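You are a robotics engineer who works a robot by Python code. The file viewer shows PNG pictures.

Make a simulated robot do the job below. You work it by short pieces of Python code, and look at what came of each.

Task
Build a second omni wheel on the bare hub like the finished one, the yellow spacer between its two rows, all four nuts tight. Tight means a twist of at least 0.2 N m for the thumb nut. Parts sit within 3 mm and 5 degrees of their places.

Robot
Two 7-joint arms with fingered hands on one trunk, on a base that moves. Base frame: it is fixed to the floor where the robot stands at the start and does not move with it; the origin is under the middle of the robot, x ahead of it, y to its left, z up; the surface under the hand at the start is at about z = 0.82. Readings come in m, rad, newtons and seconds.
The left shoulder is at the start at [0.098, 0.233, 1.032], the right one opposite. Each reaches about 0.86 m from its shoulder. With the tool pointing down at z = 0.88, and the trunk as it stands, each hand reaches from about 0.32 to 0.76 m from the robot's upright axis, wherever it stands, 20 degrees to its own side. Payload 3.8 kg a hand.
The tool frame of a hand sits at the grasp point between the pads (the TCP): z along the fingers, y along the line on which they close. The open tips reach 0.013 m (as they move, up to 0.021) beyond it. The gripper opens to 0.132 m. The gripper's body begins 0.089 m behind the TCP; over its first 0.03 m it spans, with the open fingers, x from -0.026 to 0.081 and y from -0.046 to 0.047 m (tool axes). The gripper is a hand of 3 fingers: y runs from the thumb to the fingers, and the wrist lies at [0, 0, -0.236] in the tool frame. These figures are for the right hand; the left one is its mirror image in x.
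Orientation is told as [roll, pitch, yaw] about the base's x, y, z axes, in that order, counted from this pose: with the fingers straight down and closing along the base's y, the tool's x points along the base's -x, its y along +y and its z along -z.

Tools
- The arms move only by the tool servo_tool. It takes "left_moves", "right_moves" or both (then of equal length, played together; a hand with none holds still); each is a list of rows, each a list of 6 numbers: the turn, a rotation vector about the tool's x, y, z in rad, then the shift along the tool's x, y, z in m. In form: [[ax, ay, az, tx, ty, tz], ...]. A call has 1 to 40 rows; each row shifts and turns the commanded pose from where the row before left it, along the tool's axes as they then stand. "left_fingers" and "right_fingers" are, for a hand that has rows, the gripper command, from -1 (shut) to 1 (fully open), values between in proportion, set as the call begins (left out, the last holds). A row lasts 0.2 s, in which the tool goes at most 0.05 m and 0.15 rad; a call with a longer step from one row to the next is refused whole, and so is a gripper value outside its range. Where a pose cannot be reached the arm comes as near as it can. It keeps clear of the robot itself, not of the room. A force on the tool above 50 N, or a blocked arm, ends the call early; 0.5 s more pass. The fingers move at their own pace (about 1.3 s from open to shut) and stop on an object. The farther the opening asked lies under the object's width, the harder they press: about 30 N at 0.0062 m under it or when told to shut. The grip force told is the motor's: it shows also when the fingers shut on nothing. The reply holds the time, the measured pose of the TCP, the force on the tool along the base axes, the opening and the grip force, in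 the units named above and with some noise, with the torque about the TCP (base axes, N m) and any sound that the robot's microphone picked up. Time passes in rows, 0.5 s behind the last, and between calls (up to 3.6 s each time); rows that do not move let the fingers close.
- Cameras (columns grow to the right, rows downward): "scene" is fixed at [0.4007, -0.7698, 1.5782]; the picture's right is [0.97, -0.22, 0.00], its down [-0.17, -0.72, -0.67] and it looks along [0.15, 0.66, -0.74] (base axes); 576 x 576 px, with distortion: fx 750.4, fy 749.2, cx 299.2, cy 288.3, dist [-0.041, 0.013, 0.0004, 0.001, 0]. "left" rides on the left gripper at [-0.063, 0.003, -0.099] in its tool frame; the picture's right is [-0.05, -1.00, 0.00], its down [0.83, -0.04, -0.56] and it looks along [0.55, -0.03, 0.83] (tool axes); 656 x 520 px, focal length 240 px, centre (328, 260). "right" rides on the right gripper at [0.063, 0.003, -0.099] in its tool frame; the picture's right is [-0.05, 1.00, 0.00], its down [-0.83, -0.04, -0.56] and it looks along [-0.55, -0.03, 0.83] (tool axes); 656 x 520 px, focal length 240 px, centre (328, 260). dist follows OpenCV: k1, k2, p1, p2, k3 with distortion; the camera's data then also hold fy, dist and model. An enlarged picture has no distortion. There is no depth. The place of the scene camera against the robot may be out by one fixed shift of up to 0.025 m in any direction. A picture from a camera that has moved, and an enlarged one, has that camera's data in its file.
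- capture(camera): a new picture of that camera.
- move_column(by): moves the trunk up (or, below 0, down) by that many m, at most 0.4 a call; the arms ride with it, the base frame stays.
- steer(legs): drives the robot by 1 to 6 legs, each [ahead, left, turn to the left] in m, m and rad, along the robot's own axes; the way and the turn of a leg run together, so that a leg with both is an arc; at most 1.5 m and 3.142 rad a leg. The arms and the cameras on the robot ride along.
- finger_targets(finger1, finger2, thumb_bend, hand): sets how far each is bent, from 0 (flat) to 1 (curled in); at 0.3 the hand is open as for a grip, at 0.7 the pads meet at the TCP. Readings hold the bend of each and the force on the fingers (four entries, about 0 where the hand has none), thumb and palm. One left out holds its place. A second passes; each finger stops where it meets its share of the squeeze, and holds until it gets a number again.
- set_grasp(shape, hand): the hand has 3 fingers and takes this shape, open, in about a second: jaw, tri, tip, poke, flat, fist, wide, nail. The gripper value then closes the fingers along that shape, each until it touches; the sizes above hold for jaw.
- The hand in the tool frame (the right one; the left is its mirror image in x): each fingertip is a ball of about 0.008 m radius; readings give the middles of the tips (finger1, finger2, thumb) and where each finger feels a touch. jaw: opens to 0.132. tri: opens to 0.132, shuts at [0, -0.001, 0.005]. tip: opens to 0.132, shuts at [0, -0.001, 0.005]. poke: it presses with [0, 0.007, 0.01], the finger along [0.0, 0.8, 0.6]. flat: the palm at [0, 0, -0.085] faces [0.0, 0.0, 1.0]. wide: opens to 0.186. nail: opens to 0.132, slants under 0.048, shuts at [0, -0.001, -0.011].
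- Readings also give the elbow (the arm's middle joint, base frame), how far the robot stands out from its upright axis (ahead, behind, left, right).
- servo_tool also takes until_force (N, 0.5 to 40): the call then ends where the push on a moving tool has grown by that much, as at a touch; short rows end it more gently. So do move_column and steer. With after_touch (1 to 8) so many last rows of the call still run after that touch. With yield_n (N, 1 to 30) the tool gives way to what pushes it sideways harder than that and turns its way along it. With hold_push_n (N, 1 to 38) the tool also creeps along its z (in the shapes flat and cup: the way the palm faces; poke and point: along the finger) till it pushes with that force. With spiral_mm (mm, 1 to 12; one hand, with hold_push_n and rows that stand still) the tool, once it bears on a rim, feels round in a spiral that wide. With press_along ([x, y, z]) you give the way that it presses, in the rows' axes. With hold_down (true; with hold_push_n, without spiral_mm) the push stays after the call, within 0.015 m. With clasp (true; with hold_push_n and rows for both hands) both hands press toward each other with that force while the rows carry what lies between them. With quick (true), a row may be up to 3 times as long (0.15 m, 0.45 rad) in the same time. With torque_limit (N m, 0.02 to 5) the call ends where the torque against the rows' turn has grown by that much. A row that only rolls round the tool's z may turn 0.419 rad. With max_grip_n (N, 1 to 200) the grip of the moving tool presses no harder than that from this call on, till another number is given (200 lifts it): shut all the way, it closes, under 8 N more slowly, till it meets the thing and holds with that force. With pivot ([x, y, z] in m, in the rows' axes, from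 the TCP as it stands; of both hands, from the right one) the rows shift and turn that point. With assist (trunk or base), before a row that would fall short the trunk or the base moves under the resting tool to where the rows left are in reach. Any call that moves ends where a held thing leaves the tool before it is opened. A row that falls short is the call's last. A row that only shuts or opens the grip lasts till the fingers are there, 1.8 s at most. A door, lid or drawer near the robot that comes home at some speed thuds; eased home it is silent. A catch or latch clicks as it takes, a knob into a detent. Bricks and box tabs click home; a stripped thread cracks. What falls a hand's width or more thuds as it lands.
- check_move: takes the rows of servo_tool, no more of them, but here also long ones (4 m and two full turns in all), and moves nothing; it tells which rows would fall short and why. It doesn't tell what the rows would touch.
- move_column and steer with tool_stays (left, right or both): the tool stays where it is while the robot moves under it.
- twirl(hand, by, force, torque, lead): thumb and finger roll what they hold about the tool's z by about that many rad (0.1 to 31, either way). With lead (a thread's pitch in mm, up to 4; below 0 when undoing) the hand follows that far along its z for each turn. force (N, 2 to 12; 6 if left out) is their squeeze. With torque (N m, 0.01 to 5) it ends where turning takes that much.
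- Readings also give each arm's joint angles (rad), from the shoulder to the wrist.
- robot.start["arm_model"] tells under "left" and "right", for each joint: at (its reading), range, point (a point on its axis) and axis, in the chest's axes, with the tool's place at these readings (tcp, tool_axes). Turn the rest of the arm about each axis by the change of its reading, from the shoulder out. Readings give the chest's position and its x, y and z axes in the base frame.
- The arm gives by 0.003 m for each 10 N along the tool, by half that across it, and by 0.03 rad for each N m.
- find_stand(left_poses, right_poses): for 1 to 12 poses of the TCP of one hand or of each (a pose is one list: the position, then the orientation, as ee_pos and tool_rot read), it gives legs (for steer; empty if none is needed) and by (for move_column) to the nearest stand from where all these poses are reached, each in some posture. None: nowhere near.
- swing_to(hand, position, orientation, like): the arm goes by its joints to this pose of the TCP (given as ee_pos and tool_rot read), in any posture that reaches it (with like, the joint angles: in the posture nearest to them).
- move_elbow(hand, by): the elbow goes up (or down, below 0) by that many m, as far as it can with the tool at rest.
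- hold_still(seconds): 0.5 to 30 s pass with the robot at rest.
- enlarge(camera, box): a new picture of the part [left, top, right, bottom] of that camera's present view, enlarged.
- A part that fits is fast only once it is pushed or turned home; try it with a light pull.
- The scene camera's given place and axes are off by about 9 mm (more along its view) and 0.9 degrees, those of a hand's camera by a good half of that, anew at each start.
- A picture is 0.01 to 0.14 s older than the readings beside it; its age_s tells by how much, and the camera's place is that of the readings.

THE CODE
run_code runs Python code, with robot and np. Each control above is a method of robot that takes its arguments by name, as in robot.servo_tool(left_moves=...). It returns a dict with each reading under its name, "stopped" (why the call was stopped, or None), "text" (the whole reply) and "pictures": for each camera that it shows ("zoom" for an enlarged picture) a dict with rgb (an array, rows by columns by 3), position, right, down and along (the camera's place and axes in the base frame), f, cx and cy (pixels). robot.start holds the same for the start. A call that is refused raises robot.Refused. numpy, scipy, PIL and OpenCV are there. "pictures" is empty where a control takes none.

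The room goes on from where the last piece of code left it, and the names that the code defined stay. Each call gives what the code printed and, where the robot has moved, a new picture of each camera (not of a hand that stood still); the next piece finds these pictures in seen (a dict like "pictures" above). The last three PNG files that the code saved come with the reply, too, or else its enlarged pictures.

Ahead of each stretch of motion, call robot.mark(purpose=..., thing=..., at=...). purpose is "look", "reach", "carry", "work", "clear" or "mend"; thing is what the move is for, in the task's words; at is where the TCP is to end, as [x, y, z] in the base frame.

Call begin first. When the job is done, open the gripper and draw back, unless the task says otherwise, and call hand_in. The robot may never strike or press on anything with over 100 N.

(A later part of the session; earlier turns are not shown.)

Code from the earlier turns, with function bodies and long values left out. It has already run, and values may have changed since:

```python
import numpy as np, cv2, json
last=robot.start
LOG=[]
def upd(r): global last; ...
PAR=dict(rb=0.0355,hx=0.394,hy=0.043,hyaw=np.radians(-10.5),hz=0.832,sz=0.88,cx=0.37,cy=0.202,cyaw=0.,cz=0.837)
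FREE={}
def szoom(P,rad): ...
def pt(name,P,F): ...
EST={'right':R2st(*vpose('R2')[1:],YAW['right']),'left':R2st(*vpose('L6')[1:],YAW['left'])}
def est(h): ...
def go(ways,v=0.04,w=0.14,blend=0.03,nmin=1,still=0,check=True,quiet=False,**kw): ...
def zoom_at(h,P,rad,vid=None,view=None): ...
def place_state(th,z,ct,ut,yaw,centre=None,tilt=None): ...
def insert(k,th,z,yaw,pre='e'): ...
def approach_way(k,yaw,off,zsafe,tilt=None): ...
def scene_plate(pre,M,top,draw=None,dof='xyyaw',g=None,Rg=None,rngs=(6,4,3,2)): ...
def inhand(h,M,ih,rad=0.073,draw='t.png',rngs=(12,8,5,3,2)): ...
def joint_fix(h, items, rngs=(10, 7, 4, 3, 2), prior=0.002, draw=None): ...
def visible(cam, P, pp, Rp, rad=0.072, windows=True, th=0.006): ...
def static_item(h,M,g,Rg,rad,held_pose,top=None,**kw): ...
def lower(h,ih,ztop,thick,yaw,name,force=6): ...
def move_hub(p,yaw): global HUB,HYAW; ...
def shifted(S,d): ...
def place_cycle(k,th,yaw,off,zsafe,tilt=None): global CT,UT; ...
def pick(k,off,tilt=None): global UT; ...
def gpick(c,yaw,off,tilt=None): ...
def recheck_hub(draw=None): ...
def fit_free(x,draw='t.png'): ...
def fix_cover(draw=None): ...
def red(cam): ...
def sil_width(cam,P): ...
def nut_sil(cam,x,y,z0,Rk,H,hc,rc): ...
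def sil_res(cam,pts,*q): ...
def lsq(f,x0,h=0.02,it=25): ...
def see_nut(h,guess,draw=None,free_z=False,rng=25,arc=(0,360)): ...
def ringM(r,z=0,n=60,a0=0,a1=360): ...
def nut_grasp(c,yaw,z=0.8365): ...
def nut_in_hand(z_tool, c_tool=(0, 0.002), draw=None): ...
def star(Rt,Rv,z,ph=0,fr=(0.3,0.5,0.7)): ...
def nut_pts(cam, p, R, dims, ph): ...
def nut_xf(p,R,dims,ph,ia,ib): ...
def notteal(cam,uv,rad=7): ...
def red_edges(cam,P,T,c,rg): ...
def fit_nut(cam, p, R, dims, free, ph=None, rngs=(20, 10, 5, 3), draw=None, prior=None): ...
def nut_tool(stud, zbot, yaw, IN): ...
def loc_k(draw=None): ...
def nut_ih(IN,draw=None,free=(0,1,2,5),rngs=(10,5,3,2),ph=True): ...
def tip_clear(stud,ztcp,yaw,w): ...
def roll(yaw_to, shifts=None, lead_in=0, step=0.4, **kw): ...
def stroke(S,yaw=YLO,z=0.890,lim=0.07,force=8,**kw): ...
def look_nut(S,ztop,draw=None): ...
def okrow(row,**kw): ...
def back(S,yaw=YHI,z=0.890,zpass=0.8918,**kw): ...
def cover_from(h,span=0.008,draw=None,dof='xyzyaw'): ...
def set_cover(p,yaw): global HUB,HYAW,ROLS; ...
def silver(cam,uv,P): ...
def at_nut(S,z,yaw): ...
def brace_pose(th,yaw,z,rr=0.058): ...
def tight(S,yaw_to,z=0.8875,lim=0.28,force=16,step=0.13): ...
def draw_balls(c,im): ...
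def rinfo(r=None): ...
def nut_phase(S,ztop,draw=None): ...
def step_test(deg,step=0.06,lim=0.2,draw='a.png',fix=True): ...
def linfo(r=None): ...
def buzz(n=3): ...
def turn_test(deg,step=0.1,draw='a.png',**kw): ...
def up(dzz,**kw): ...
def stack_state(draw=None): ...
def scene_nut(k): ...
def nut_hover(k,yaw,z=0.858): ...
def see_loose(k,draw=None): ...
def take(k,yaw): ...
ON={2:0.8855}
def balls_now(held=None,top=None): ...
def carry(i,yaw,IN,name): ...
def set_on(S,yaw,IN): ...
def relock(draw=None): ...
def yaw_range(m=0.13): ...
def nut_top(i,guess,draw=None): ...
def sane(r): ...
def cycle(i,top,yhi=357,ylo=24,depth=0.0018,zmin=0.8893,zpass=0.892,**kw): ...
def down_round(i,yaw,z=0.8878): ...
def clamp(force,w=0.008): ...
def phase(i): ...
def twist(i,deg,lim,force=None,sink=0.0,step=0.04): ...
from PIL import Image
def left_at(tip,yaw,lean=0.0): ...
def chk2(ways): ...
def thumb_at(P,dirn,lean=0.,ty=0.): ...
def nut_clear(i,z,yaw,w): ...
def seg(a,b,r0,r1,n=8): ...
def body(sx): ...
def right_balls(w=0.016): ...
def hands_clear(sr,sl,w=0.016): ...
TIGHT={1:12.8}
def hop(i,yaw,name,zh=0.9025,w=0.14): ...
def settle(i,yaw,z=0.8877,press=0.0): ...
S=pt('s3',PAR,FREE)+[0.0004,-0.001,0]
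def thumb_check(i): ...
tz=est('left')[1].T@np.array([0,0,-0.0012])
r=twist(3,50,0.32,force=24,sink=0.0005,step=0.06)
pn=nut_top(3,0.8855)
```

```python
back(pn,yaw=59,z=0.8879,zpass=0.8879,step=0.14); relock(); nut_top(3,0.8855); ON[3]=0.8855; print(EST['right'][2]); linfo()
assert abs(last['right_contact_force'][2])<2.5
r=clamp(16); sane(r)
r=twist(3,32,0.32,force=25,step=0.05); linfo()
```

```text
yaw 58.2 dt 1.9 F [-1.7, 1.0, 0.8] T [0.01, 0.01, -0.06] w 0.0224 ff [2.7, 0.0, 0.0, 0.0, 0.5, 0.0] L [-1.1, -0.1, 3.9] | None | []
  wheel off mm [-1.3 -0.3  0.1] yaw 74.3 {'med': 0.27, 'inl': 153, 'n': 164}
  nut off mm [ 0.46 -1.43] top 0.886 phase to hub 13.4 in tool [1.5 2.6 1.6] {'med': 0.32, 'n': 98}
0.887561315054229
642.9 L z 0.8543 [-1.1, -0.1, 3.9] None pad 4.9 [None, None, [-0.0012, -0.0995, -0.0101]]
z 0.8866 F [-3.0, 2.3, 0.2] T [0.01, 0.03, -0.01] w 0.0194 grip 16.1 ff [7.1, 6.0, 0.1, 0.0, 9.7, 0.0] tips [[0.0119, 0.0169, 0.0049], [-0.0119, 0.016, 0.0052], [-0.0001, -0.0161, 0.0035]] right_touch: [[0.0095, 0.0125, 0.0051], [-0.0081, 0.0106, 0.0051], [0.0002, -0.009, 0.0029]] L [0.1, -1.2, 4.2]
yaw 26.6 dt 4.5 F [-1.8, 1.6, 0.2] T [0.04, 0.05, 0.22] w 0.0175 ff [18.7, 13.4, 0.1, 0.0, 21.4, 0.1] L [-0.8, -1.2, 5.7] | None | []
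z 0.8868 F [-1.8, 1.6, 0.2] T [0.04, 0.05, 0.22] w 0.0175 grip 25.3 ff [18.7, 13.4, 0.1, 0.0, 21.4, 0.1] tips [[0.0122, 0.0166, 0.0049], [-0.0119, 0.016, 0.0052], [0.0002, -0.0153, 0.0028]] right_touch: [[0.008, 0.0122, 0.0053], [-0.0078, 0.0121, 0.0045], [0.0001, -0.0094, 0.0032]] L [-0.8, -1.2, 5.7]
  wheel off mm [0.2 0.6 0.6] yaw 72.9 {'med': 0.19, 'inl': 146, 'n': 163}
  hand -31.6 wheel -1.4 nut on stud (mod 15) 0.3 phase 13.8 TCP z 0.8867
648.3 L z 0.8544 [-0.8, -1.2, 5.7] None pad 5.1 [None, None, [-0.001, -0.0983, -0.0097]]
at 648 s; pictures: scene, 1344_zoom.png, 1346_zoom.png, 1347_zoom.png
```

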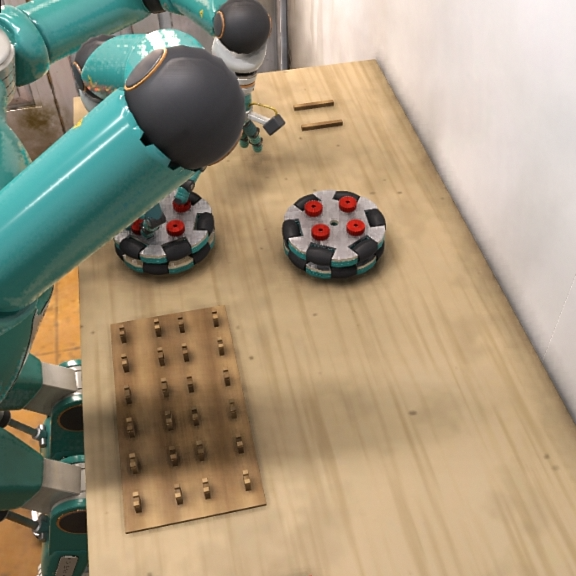

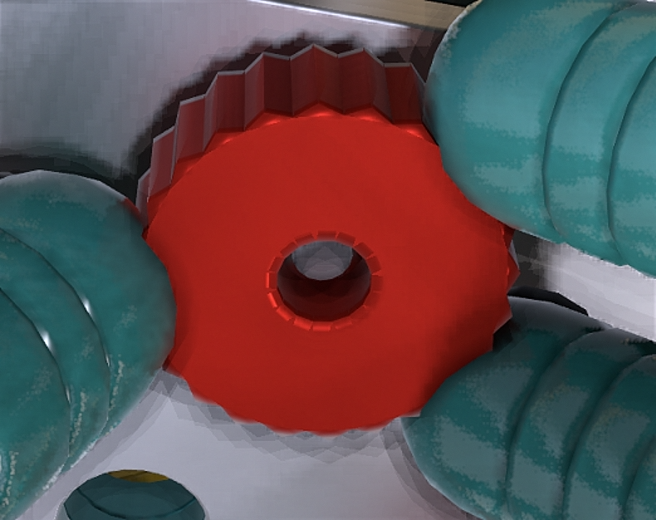

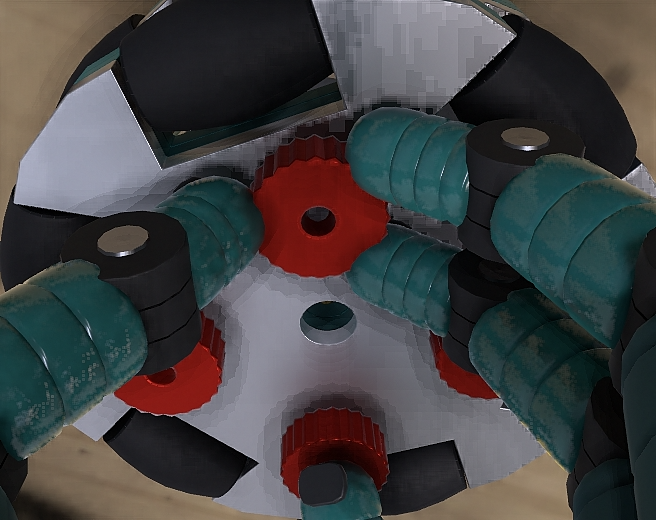

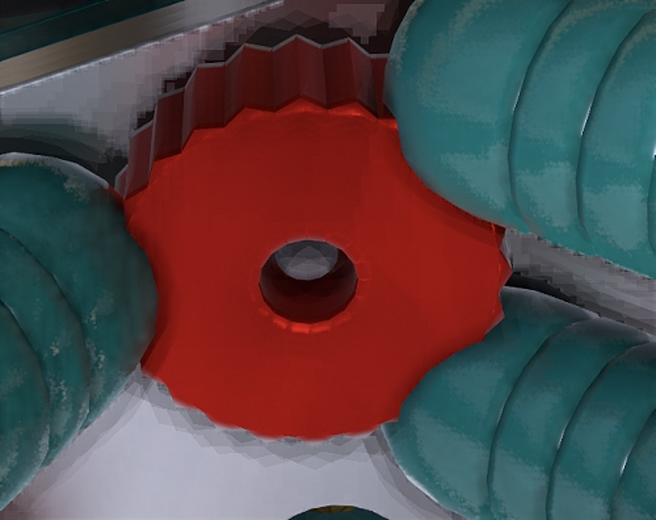

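```python
pn=nut_top(3,0.8855); ON[3]=0.8855
back(pn,yaw=66,z=0.8882,zpass=0.8882,step=0.14); relock(); nut_top(3,0.8855); ON[3]=0.8855; print(EST['right'][2]); linfo()
assert abs(last['right_contact_force'][2])<2.5
r=clamp(16); sane(r)
r=twist(3,39,0.30,force=27,step=0.06); linfo()
```

```text
nut off mm [ 0.39 -1.31] top 0.8859 phase to hub 13.8 in tool [0.5 2.9 0.9] {'med': 0.33, 'n': 65}
yaw 65.6 dt 1.9 F [0.3, 0.5, -0.4] T [-0.01, 0.03, 0.02] w 0.0214 ff [0.0, 0.4, 0.1, 0.1, 0.0, 0.0] L [0.5, -0.4, 1.7] | None | []
  wheel off mm [-1.   0.2 -0.1] yaw 72.8 {'med': 0.24, 'inl': 135, 'n': 157}
  nut off mm [ 0.46 -1.5 ] top 0.886 phase to hub 14.3 in tool [0.6 3.2 2.1] {'med': 0.27, 'n': 98}
0.888042932226128
650.2 L z 0.852 [0.5, -0.4, 1.7] None pad 2.0 [None, None, [-0.0005, -0.0999, -0.0122]]
z 0.8872 F [-0.9, 0.9, 0.4] T [0.0, 0.05, -0.02] w 0.0162 grip 15.7 ff [7.8, 7.0, 0.0, 0.0, 12.8, 0.0] tips [[0.0119, 0.0159, 0.0046], [-0.0118, 0.016, 0.0057], [0.0, -0.0166, 0.0026]] right_touch: [[0.009, 0.0111, 0.0048], [-0.0067, 0.0134, 0.0048], [0.001, -0.0086, 0.0035]] L [0.5, -0.7, 2.3]
yaw 26.7 dt 3.0 F [-1.5, -1.9, 0.3] T [0.04, 0.05, 0.14] w 0.016 ff [16.6, 11.4, 0.0, 0.0, 24.8, 0.0] L [0.5, -0.4, 2.6] | None | []
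z 0.8878 F [-1.5, -1.9, 0.3] T [0.04, 0.05, 0.14] w 0.016 grip 26.6 ff [16.6, 11.4, 0.0, 0.0, 24.8, 0.0] tips [[0.0116, 0.0145, 0.0049], [-0.0121, 0.0152, 0.0056], [0.0006, -0.0147, 0.0031]] right_touch: [[0.0086, 0.0128, 0.0048], [-0.0085, 0.0123, 0.0053], [0.0015, -0.0087, 0.0021]] L [0.5, -0.4, 2.6]
  wheel off mm [-0.2  0.   0.4] yaw 72.2 {'med': 0.19, 'inl': 150, 'n': 166}
  hand -38.9 wheel -0.6 nut on stud (mod 15) -5.1 phase 9.1 TCP z 0.8876
654.2 L z 0.8522 [0.5, -0.4, 2.6] None pad 2.7 [None, None, [-0.0004, -0.0996, -0.0119]]
at 654 s; pictures: scene, 1354_zoom.png, 1356_zoom.png, 1357_zoom.png
```

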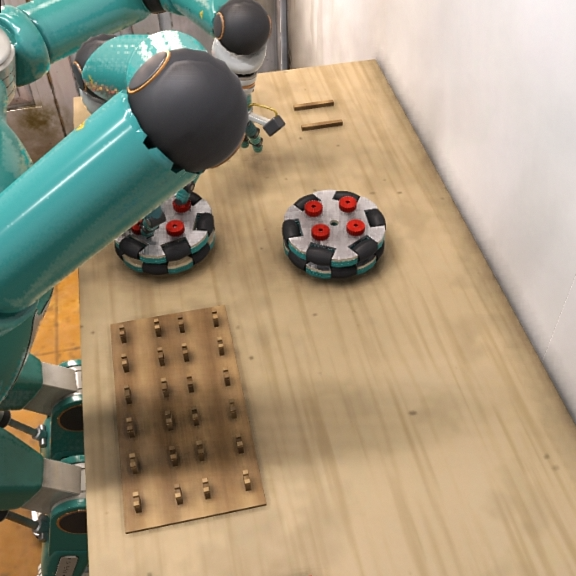

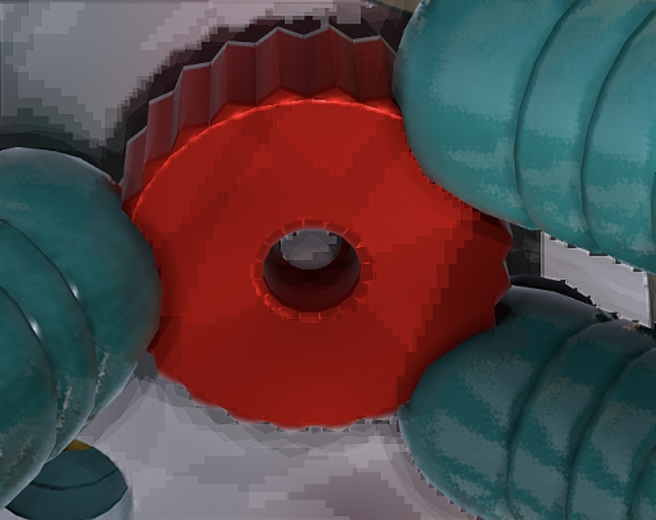

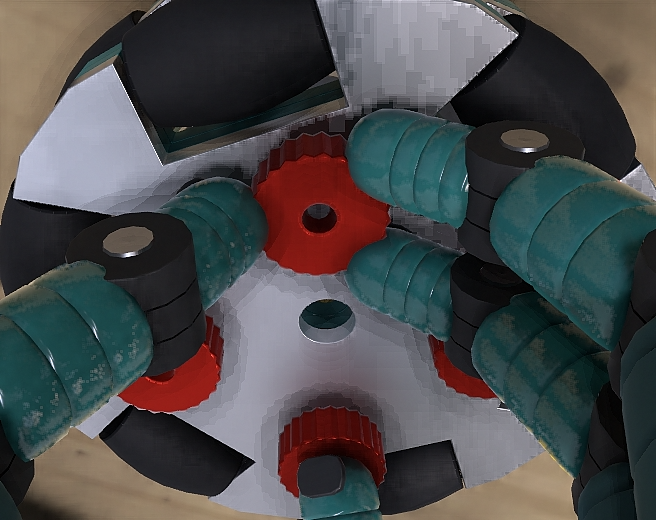

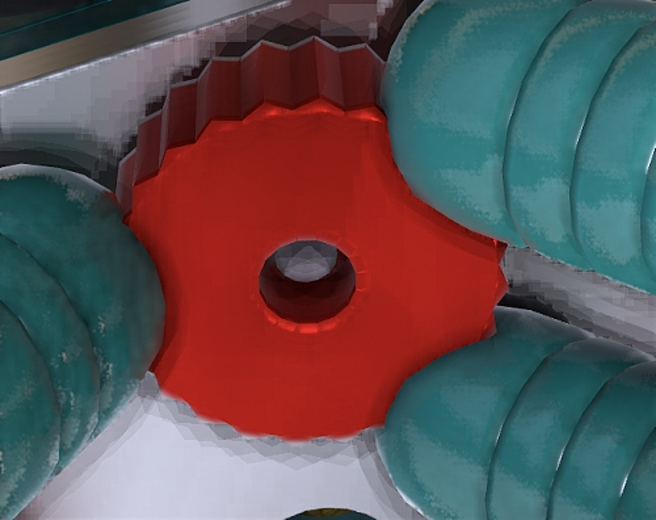

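```python
import os,glob
print(os.listdir('.')[:20], list(seen.keys()))
for L_ in LOG[-16:]:
    print(L_['time'], 'yaw',round(np.degrees(L_['right_tool_rot'][2]),1),'j7',L_['right_joint angles'][6],'T',L_['right_wrist_torque'],'grip',L_['right_finger_force'],'tips y',[t[1] for t in L_['right_fingertips']],[l for l in L_['text'].split('\n') if ':' not in l or any(w in l for w in('crack','click','thud','short','heard'))])
print(set(k for L_ in LOG for k in L_))
pn=nut_top(3,0.8855); ON[3]=0.8855
cam=zoom_at('right',pn,0.006); Image.fromarray(cam['rgb']).save('a.png')
```

```text
['now.json', '.link', 't.png', '.new', 'a.png', '.mark', 'c.png', 'cov2.png', '.shown', 'n.png', 'cov1.png', 'v.png', 'held.png', 'wn.png', 'u.png', 'printed.txt', 'pics', 'seated.png', 'b.png'] ['scene', 'right', 'left']
624.3 yaw 133.3 j7 1.084 T [-0.01, 0.02, 0.01] grip 0.0 tips y [0.0197, 0.0195, -0.0207] []
626.2 yaw 102.5 j7 1.602 T [0.02, -0.01, 0.04] grip 0.1 tips y [0.0197, 0.0195, -0.0204] []
627.9 yaw 103.0 j7 1.599 T [-0.01, 0.02, -0.02] grip 0.0 tips y [0.0197, 0.0195, -0.0204] []
628.9 yaw 103.0 j7 1.599 T [-0.01, 0.02, -0.02] grip 16.3 tips y [0.0138, 0.0156, -0.0159] []
630.9 yaw 87.9 j7 1.852 T [0.0, 0.05, 0.21] grip 24.2 tips y [0.0121, 0.0162, -0.0166] []
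631.7 yaw 87.1 j7 1.862 T [0.0, 0.01, 0.08] grip 0.1 tips y [0.0158, 0.0208, -0.0191] []
634.6 yaw 76.3 j7 2.182 T [0.01, -0.03, 0.0] grip 0.0 tips y [0.0184, 0.0197, -0.0206] []
636.2 yaw 76.8 j7 2.194 T [0.01, 0.01, 0.0] grip 0.1 tips y [0.0184, 0.0197, -0.0206] []
637.0 yaw 76.8 j7 2.196 T [0.04, -0.02, 0.06] grip 16.1 tips y [0.0163, 0.0166, -0.0173] []
641.0 yaw 27.5 j7 2.995 T [-0.07, -0.04, 0.25] grip 24.1 tips y [0.0126, 0.0173, -0.0151] []
642.9 yaw 58.2 j7 2.492 T [0.01, 0.01, -0.06] grip 0.1 tips y [0.0187, 0.0191, -0.0183] []
643.8 yaw 58.0 j7 2.496 T [0.01, 0.03, -0.01] grip 16.1 tips y [0.0169, 0.016, -0.0161] []
648.3 yaw 26.6 j7 3.009 T [0.04, 0.05, 0.22] grip 25.3 tips y [0.0166, 0.016, -0.0153] []
650.2 yaw 65.6 j7 2.377 T [-0.01, 0.03, 0.02] grip 0.0 tips y [0.0187, 0.0184, -0.0189] []
651.2 yaw 65.6 j7 2.375 T [0.0, 0.05, -0.02] grip 15.7 tips y [0.0159, 0.016, -0.0166] []
654.2 yaw 26.7 j7 3.011 T [0.04, 0.05, 0.14] grip 26.6 tips y [0.0145, 0.0152, -0.0147] []
{'trunk travel left (down, up)', 'left_bend', 'left_finger_force', 'stops so far', 'left_mean force', 'right_elbow', 'stopped in row 14 (left hand)', 'stopped in row 6 (right hand)', 'stopped in row 7 (left hand)', 'left_shape', 'left_width', 'strokes', 'stopped in row 23 (right hand)', 'stopped in row 5 (left hand)', 'robot x, y, heading', 'right_contact_force', 'chest position', 'stands out', 'fingers rolled', 'stopped in row 1 (right hand)', 'right_touch', 'right_finger_force', 'right_fingertips', 'left_fingertips', 'stopped in row 7 (right hand)', 'right_ee_pos', 'left_touch', 'right_width', 'left_ee_pos', 'right_joint angles', 'chest axes', 'stopped in row 10 (right hand)', 'left_contact_force', 'left_tool_rot', 'text', 'right_shape', "left joints allow a turn about the tool's z of", 'stopped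 in row 8 (right hand)', 'time', 'stopped in row 17 (left hand)', 'left_still pressing with', 'stopped in row 10 (left hand)', 'right_bend', 'stopped in row 9 (right hand)', 'stopped', "right joints allow a turn about the tool's z of", 'left_joint angles', 'stopped in row 3 (right hand)', 'stopped in row 11 (right hand)', 'left_finger forces', 'left_elbow', 'right_finger forces', 'right_wrist_torque', 'right_mean force', 'right_tool_rot', 'left_wrist_torque', 'stopped in row 16 (right hand)'}
  nut off mm [ 0.46 -1.31] top 0.8858 phase to hub 9.1 in tool [1.1 2.9 1.8] {'med': 0.27, 'n': 68}
at 654 s; pictures: a.png
```

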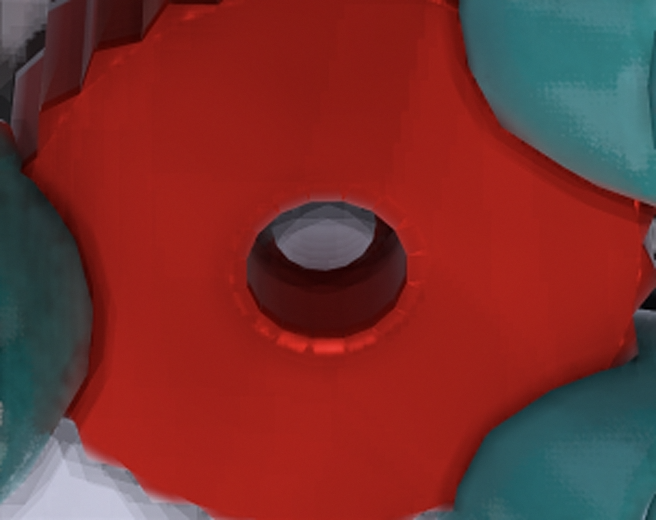

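```python
ids=[1332,1335,1344,1347,1354,1357]
cs={1332:(301,273),1335:(303,285),1344:(324,280),1347:(308,281),1354:(311,270),1357:(307,280)}
tiles=[]
for k in ids:
    f=glob.glob('pics/%d_zoom.png'%k); print(f, Image.open(f[0]).info if f and k==1332 else '')
    im=np.array(Image.open(f[0]).convert('RGB')).astype(float); x,y=cs[k]; c=im[y-75:y+75,x-80:x+80,0]
    c=cv2.resize(c,None,fx=3,fy=3,interpolation=cv2.INTER_CUBIC); c=c-cv2.GaussianBlur(c,(0,0),12); tiles.append(np.clip(128+c*7,0,255).astype(np.uint8))
Image.fromarray(np.vstack([np.hstack(tiles[0::2]),np.hstack(tiles[1::2])])).save('a.png')
```

```text
['pics/1332_zoom.png'] {}
['pics/1335_zoom.png'] 
['pics/1344_zoom.png'] 
['pics/1347_zoom.png'] 
['pics/1354_zoom.png'] 
['pics/1357_zoom.png']
at 654 s; pictures: a.png
```

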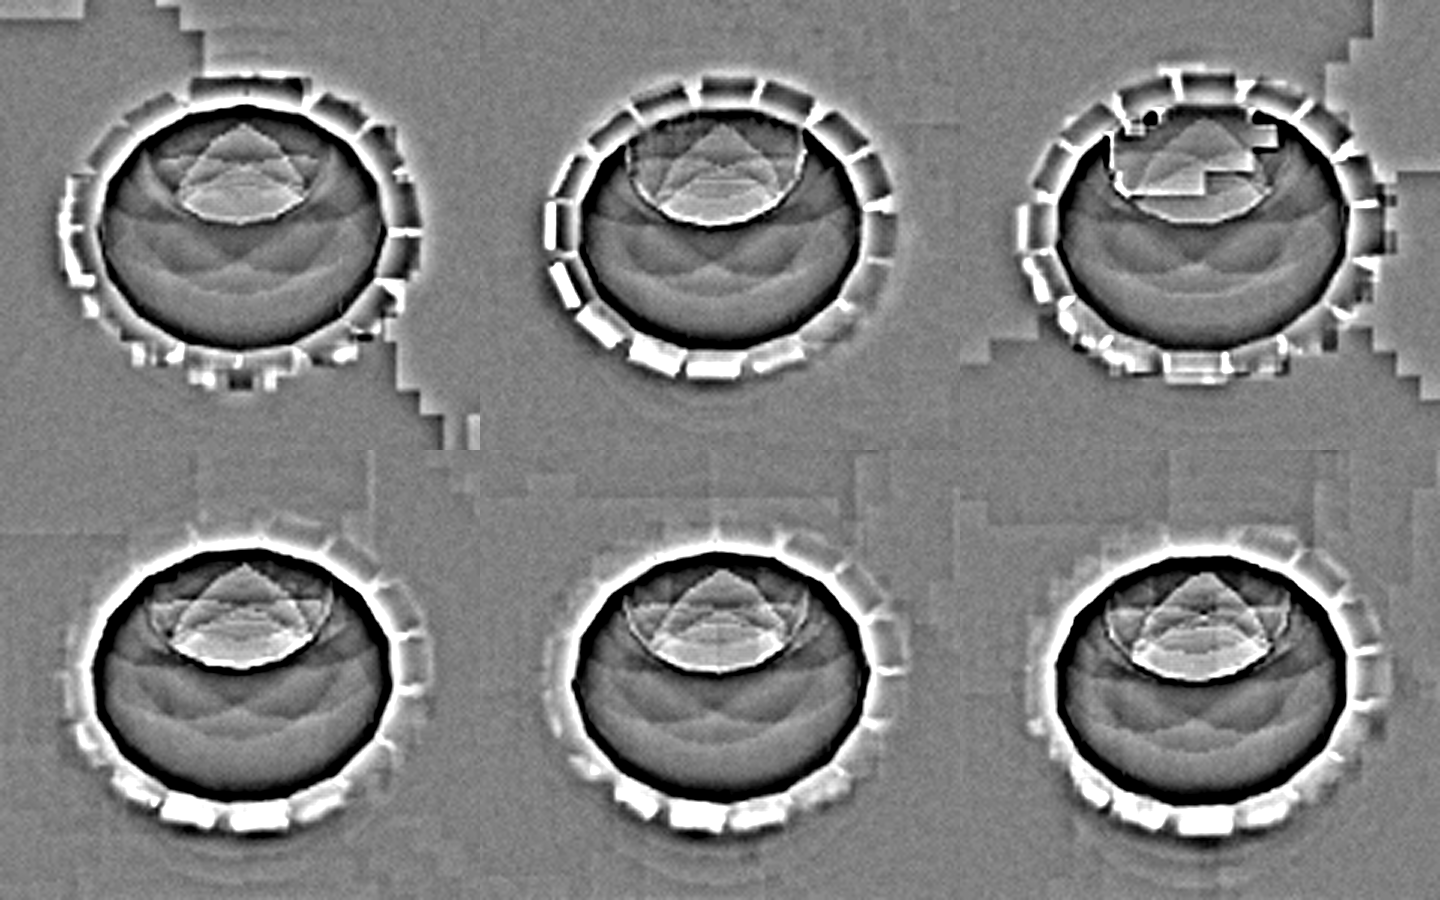

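```python
k0=pt('k0',PAR,FREE)
cam=zoom_at('left',[k0[0]+0.01,k0[1]+0.01,0.86],0.075); Image.fromarray(cam['rgb']).resize((984,780),Image.LANCZOS).save('a.png')
cam=szoom([k0[0],k0[1]-0.01,0.86],0.075); c2=szoom([0.628,-0.04,0.86],0.075); Image.fromarray(np.hstack([cam['rgb'],c2['rgb']])).save('b.png')
cam=zoom_at('right',[0.372,0.0,0.87],0.05); Image.fromarray(cam['rgb']).resize((984,780),Image.LANCZOS).save('c.png')
```

```text
at 654 s; pictures: a.png, b.png, c.png
```

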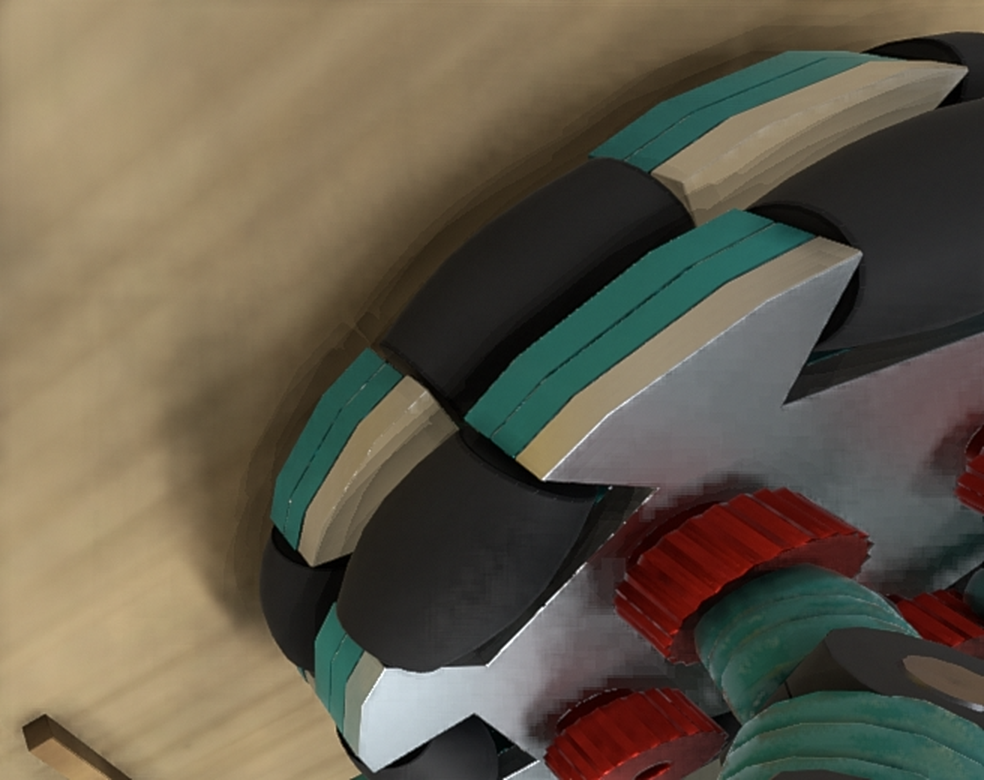

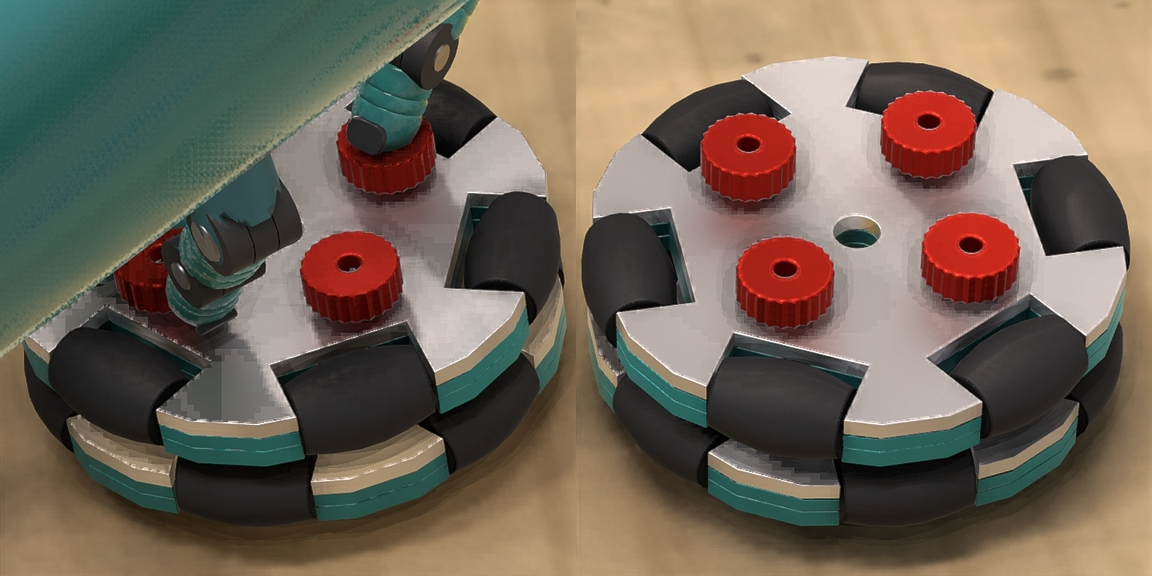

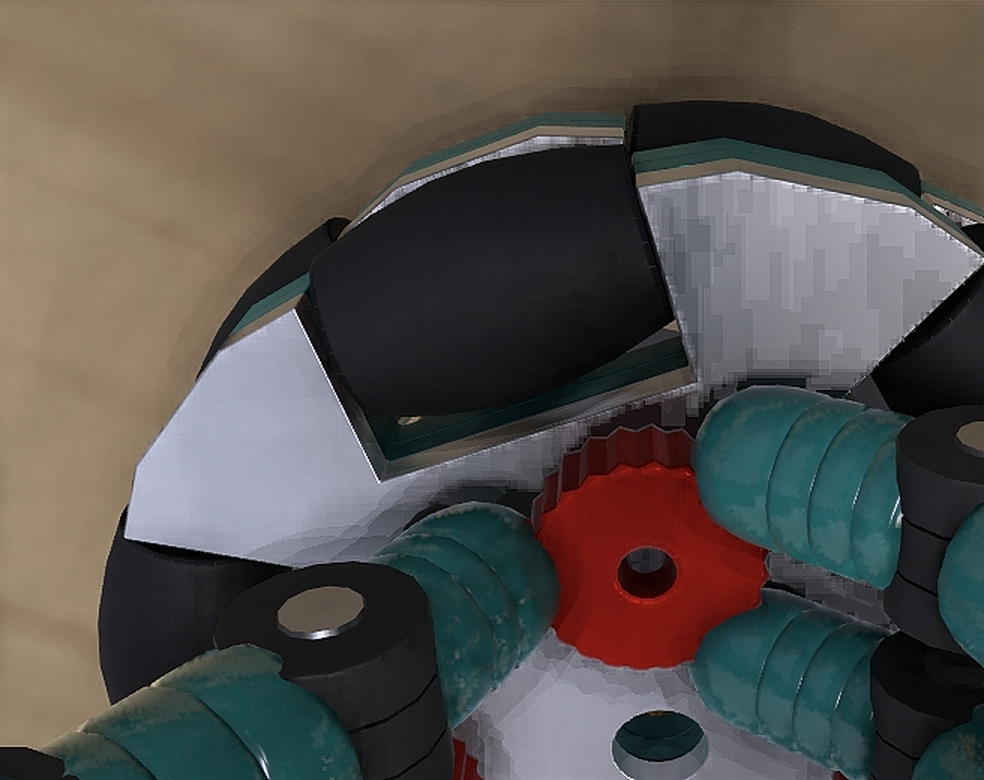

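```python
sl=EST['left'].copy(); pn=nut_top(3,0.8855); ON[3]=0.8855
print([(y,round(hands_clear(at_nut(pn,0.892,y),sl,0.022))) for y in range(30,300,15)])
print([(y,round(float(tip_clear(pn,0.8882,y,0.015)),1),round(float(min(tip_clear(pn,0.8882,y,0.021),nut_clear(3,0.8882,y,0.021))),1)) for y in range(310,195,-5)])
print(robot.check_move(right_moves=[[0,0,-0.39,0,0,0]]*12)['text'].split('\n')[0])
```

```text
nut off mm [ 0.46 -1.31] top 0.8858 phase to hub 9.1 in tool [1.1 2.9 1.8] {'med': 0.27, 'n': 68}
[(30, 43), (45, 48), (60, 42), (75, 33), (90, 23), (105, 16), (120, 14), (135, 17), (150, 25), (165, 34), (180, 43), (195, 47), (210, 42), (225, 37), (240, 31), (255, 23), (270, 18), (285, 16)]
[(310, 0.5, -0.5), (305, 0.7, -0.2), (300, 1.0, 0.1), (295, 1.4, 0.6), (290, 1.9, 1.1), (285, 2.5, 0.4), (280, 2.9, 0.0), (275, 3.5, 0.1), (270, 4.3, 0.6), (265, 5.1, 1.5), (260, 6.1, 2.4), (255, 7.2, 3.5), (250, 8.3, 3.6), (245, 8.1, 2.5), (240, 6.9, 1.6), (235, 5.7, 0.7), (230, 4.6, 0.1), (225, 3.6, 0.0), (220, 2.6, 0.3), (215, 1.8, 1.1), (210, 1.1, 1.0), (205, 0.5, 0.2), (200, -0.0, -0.4)]
every row is in reach
at 654 s; pictures: scene, 1365_zoom.png
```

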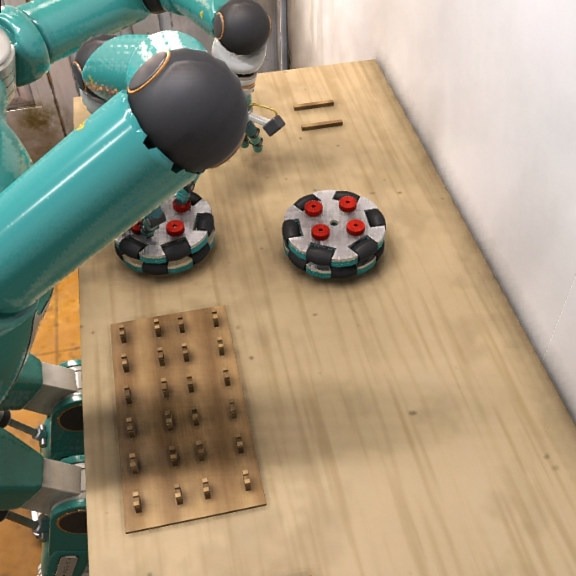

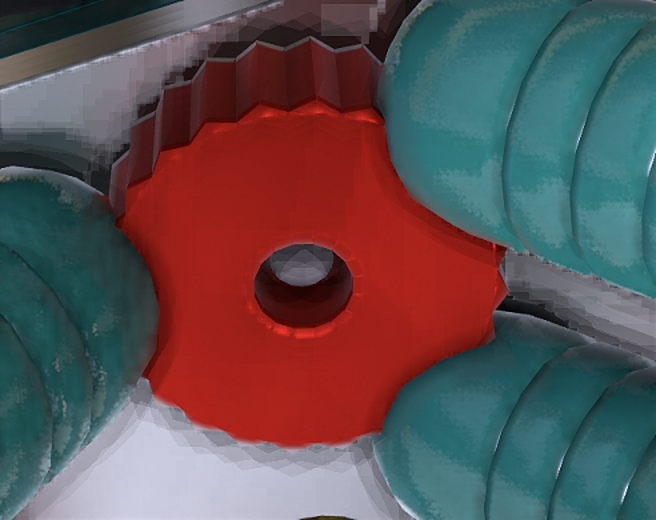

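```python
robot.mark(purpose='work',thing='third thumb nut',at=[float(pn[0]),float(pn[1]),0.888])
back(pn,yaw=290,z=0.8895,zpass=0.8928); relock(); pn=nut_top(3,0.8855); ON[3]=0.8855; print(EST['right'][2]); linfo()
```

```text
yaw 290.1 dt 3.5 F [0.3, -0.5, -0.7] T [-0.02, -0.01, -0.01] w 0.0236 ff [0.4, 0.0, 0.0, 0.1, 0.0, 0.1] L [-1.2, -0.7, 4.5] | None | []
  wheel off mm [-0.4  0.4 -0.3] yaw 72.3 {'med': 0.19, 'inl': 149, 'n': 157}
  nut off mm [ 0.54 -1.  ] top 0.886 phase to hub 10.0 in tool [0.8 2.1 3.8] {'med': 0.33, 'n': 107}
0.8897510195037619
657.7 L z 0.8523 [-1.2, -0.7, 4.5] None pad 3.6 [None, None, [-0.0003, -0.0991, -0.0112]]
at 658 s; pictures: scene, right, 1369_zoom.png, 1370_zoom.png
```

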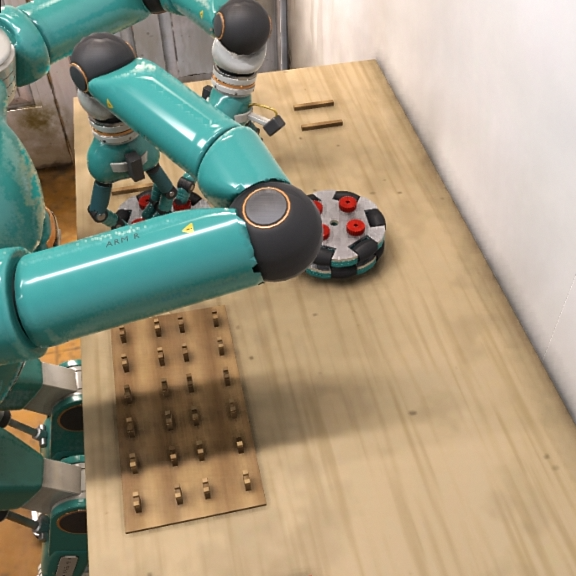

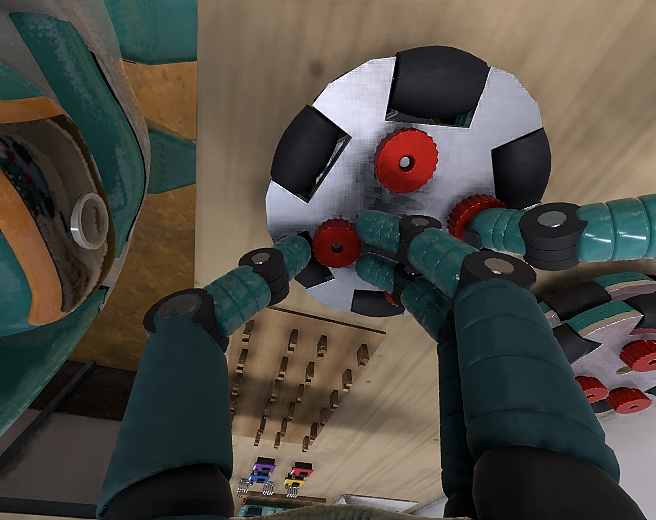

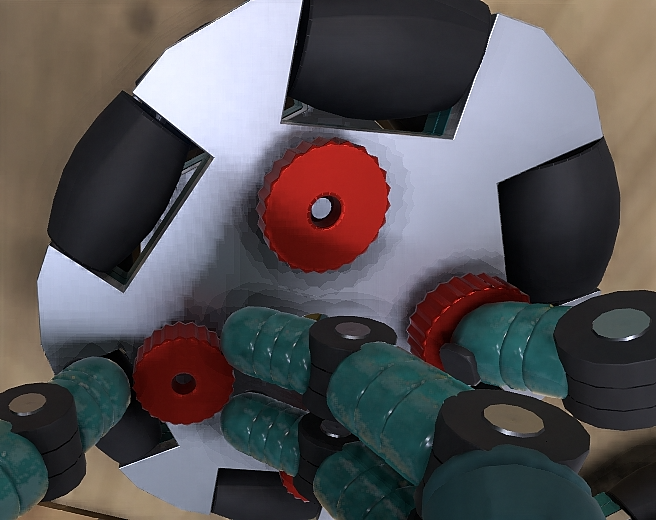

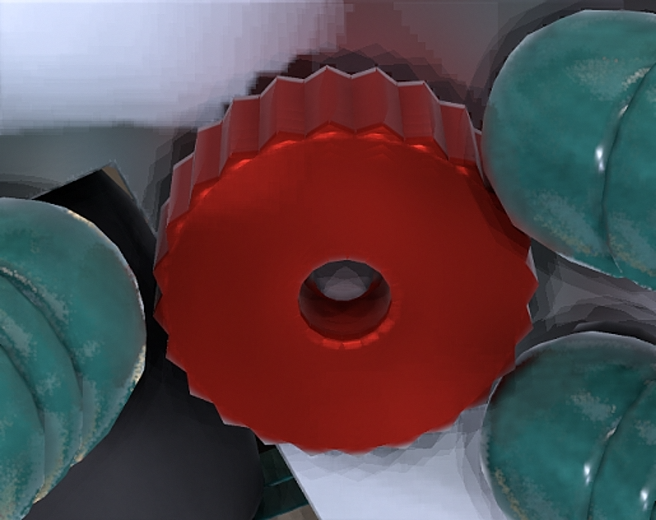

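```python
r=go({'right':[at_nut(pn,0.8883,290)]},v=0.004,quiet=True); relock(); print(EST['right'][2])
r=clamp(16); sane(r); linfo()
r=twist(3,76,0.29,force=24,step=0.06); linfo()
```

```text
wheel off mm [-0.5 -0.4 -0.3] yaw 72.3 {'med': 0.22, 'inl': 148, 'n': 158}
0.8887767730755833
z 0.8884 F [0.2, 1.0, 0.0] T [0.02, 0.0, -0.02] w 0.0177 grip 15.8 ff [6.7, 6.6, 0.0, 0.0, 12.7, 0.0] tips [[0.0124, 0.0147, 0.0053], [-0.0117, 0.0158, 0.0049], [-0.0003, -0.0168, 0.0035]] right_touch: [[0.0071, 0.0121, 0.0053], [-0.0076, 0.0117, 0.0049], [-0.002, -0.0093, 0.0042]] L [-0.9, -0.9, 3.4]
659.2 L z 0.8522 [-0.9, -0.9, 3.4] [-0.38, -1.13, 3.11] pad 3.6 [None, None, [0.0001, -0.0998, -0.0121]]
yaw 234.2 dt 6.2 F [0.0, 1.5, -0.3] T [0.03, 0.05, 0.17] w 0.0167 ff [14.0, 13.4, 0.0, 0.0, 21.2, 0.0] L [-0.9, -0.9, 2.1] | stopped in row 18 (right hand): the torque grew by the amount asked; the commanded pose is now the measured one | []
z 0.8885 F [0.0, 1.5, -0.3] T [0.03, 0.05, 0.17] w 0.0167 grip 24.0 ff [14.0, 13.4, 0.0, 0.0, 21.2, 0.0] tips [[0.0125, 0.0127, 0.0055], [-0.0118, 0.0168, 0.0044], [0.0001, -0.0149, 0.0028]] right_touch: [[0.0067, 0.011, 0.0054], [-0.0093, 0.0121, 0.0045], [-0.0004, -0.0101, 0.0041]] L [-0.9, -0.9, 2.1]
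  wheel off mm [-0.3 -1.3 -0.2] yaw 71.4 {'med': 0.24, 'inl': 169, 'n': 194}
  hand -55.7 wheel -0.9 nut on stud (mod 15) -11.6 phase 13.4 TCP z 0.8889
665.4 L z 0.8537 [-0.9, -0.9, 2.1] None pad 2.4 [None, None, [0.0004, -0.0988, -0.0108]]
at 665 s; pictures: scene, right, 1376_zoom.png, 1378_zoom.png, 1379_zoom.png
```

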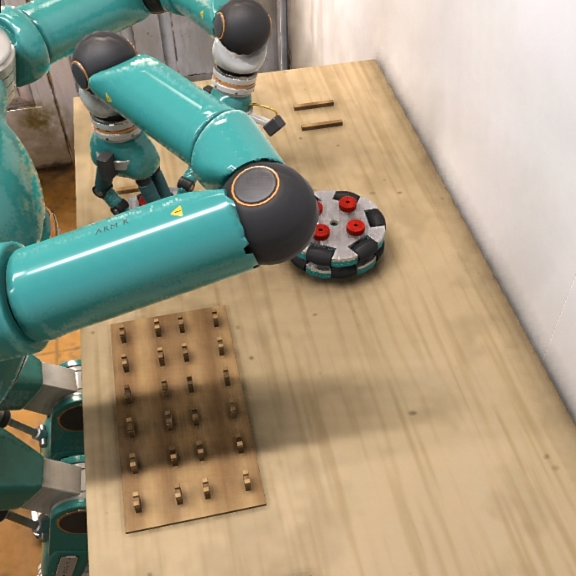

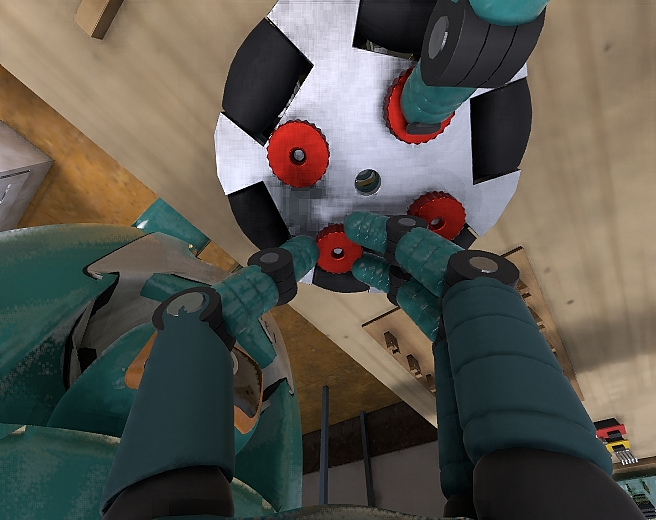

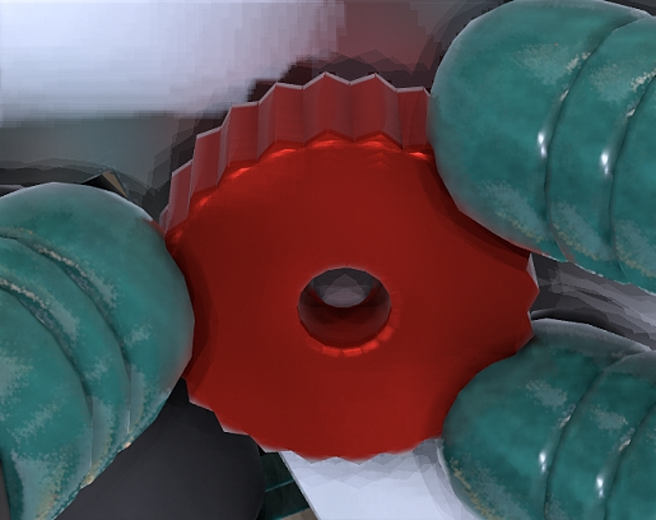

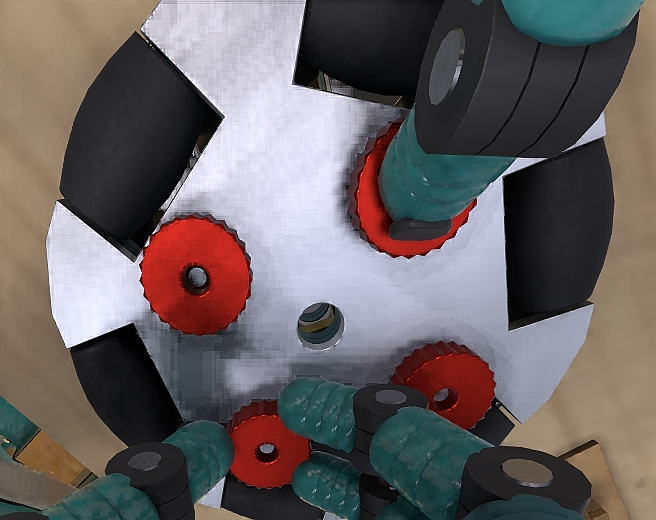

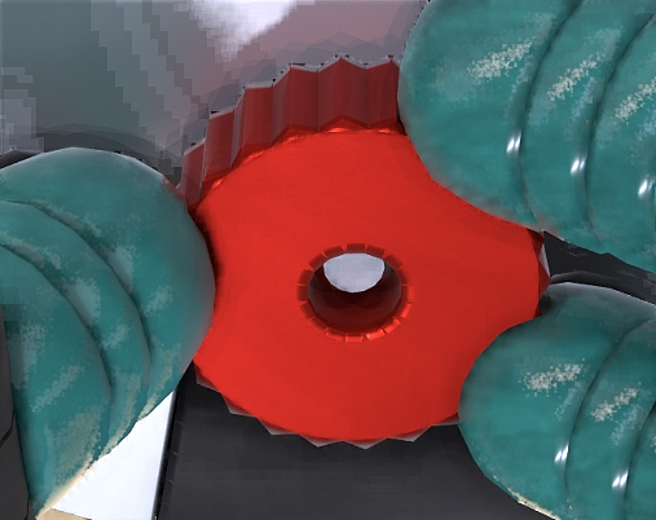

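```python
TIGHT[3]=13.4
sl=EST['left'].copy(); OFF=np.array([0.0005,-0.0012,0])
for i in (4,2):
    Si=pt('s%d'%i,PAR,FREE)+OFF; print('s',i,[(y,round(hands_clear(at_nut(Si,0.8885,y),sl)),round(float(tip_clear(Si,0.8885,y,0.015)),1),round(float(min(tip_clear(Si,0.8885,y,0.021),nut_clear(i,0.8885,y,0.021))),1)) for y in range(350,10,-10)])
print('phases now', {i:round(float(phase(i)),1) for i in (4,2)}, TIGHT, np.degrees(PAR['hyaw']))
```

```text
s 4 [(350, 22, 1.9, 0.2), (340, 19, 1.0, -0.5), (330, 16, 0.4, -0.8), (320, 13, 0.2, -0.8), (310, 7, 0.5, -0.3), (300, 1, 1.2, 0.7), (290, -1, 2.3, 1.4), (280, -2, 4.0, 0.1), (270, 0, 6.0, 0.6), (260, -1, 7.6, 2.5), (250, -2, 8.2, 4.0), (240, -2, 7.5, 1.9), (230, 0, 5.5, 0.3), (220, 2, 4.0, 0.3), (210, 6, 3.1, 1.9), (200, 10, 2.2, 1.1), (190, 14, 1.6, 0.2), (180, 17, 1.4, 0.2), (170, 20, 1.6, 0.3), (160, 23, 2.2, 1.0), (150, 26, 3.3, 1.9), (140, 25, 4.9, 0.3), (130, 17, 6.8, 0.4), (120, 8, 6.7, 2.1), (110, 1, 7.2, 5.1), (100, -2, 6.7, 6.0), (90, -4, 4.6, 2.4), (80, -4, 3.0, 0.1), (70, -2, 1.9, -0.5), (60, 1, 1.0, 0.6), (50, 6, 0.4, -0.3), (40, 11, 0.2, -0.8), (30, 16, 0.4, -0.8), (20, 21, 1.1, -0.4)]
s 2 [(350, 3, 0.8, -0.2), (340, 6, 1.3, 0.3), (330, 2, 2.3, 1.3), (320, 2, 3.7, 0.3), (310, 3, 5.5, 0.3), (300, 7, 6.1, 2.0), (290, 11, 6.8, 4.8), (280, 15, 5.9, 6.0), (270, 19, 3.8, 2.4), (260, 22, 2.2, 0.2), (250, 25, 1.1, -0.5), (240, 28, 0.4, 0.1), (230, 30, -0.3, -0.7), (220, 26, -0.5, -1.3), (210, 21, -0.4, -1.4), (200, 15, 0.1, -1.1), (190, 10, 1.1, -0.3), (180, 5, 2.1, 0.8), (170, 1, 1.1, 0.0), (160, 0, 0.3, -0.8), (150, 2, -0.3, -1.3), (140, 5, -0.5, -1.4), (130, 11, -0.4, -1.1), (120, 17, 0.2, -0.2), (110, 22, 1.2, 1.1), (100, 27, 2.7, 0.2), (90, 30, 4.6, 0.6), (80, 27, 6.9, 2.5), (70, 24, 7.8, 4.1), (60, 21, 6.8, 1.9), (50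, 18, 4.8, 0.3), (40, 14, 3.3, 0.4), (30, 10, 2.3, 1.4), (20, 6, 1.6, 0.7)]
phases now {4: 10.2, 2: 14.8} {1: 12.8, 2: np.float64(14.300949050611111), 3: 13.4} -18.62000000000001
at 665 s; pictures: 1381_zoom.png, 1382_zoom.png
```

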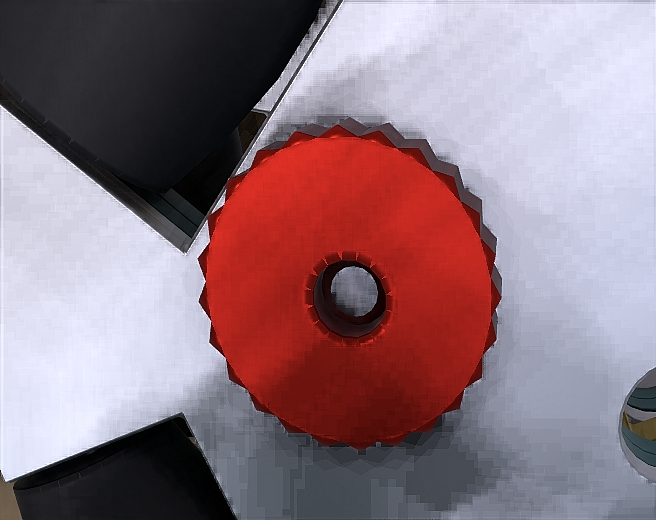

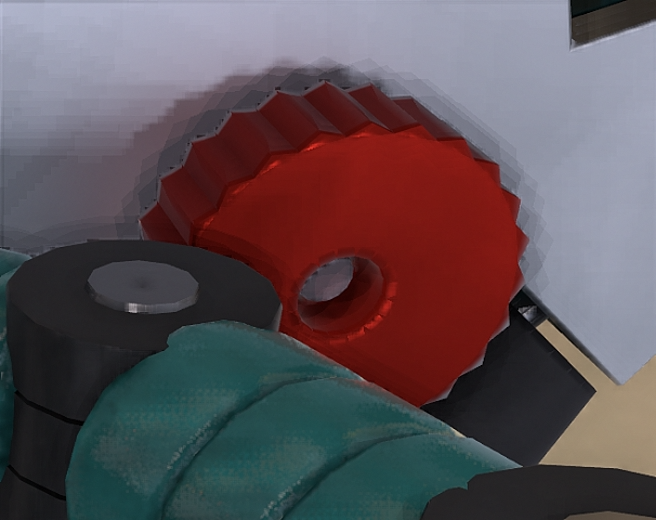

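```python
S=hop(4,197,'second thumb nut')
r=settle(4,197,z=0.8883,press=0.002)
```

```text
hands clear 14.239864550264285
z 0.8884 F [0.6, 0.1, -0.2] T [0.02, 0.02, 0.04] w 0.0227 grip 0.0 ff [0.7, 0.1, 0.0, 0.0, 0.2, 0.0] tips [[0.012, 0.0173, 0.005], [-0.0119, 0.019, 0.0057], [-0.0006, -0.02, 0.0031]] right_touch: [[0.0077, 0.0108, 0.0054], -, -] L [-0.5, -1.0, 2.1]
right pos [0.3835 0.0634 0.9024] yaw/tx/ty [196.76  -0.17   0.4 ] F [-1.1, 0.0, -0.5] T [0.0, 0.0, 0.02] w 0.0227 grip 0.0 stop None
z 0.9024 F [-1.1, 0.0, -0.5] T [0.0, 0.0, 0.02] w 0.0227 grip 0.0 ff [0.0, 0.0, 0.0, 0.0, 0.0, 0.0] tips [[0.0124, 0.019, 0.005], [-0.0119, 0.019, 0.0057], [0.0005, -0.02, 0.0034]]  L [-0.6, -0.9, 1.6]
668.5 L z 0.8539 [-0.6, -0.9, 1.6] None pad 1.9 [None, None, [-0.0007, -0.0988, -0.0109]]
  wheel off mm [-0.1  0.7  0.4] yaw 71.5 {'med': 0.19, 'inl': 147, 'n': 156}
off [-0.4306  1.0929  0.4484]
  nut off mm [ 0.38 -1.36] top 0.8846 phase to hub 10.3 in tool [-0.1  2.3 17.4] {'med': 0.88, 'n': 112}
z 0.8893 F [0.8, -0.8, 1.0] T [0.02, -0.04, -0.01] w 0.0227 grip 0.1 ff [0.2, 0.1, 0.1, 0.0, 0.9, 0.1] tips [[0.0124, 0.019, 0.005], [-0.0119, 0.019, 0.0057], [0.0005, -0.02, 0.0034]] right_touch: [-, -, [0.0053, -0.0214, 0.0138]] L [-1.0, -1.5, 4.4]
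670.1 L z 0.8524 [-1.0, -1.5, 4.4] None pad 4.2 [None, None, [-0.0004, -0.0992, -0.0111]]
  wheel off mm [-0.1  0.1 -1. ] yaw 71.4 {'med': 0.2, 'inl': 150, 'n': 156}
  nut off mm [ 0.34 -1.27] top 0.8848 phase to hub 10.1 in tool [0.1 2.3 4.9] {'med': 0.82, 'n': 114}
TCP 0.8897
at 670 s; pictures: scene, right, a.png
```

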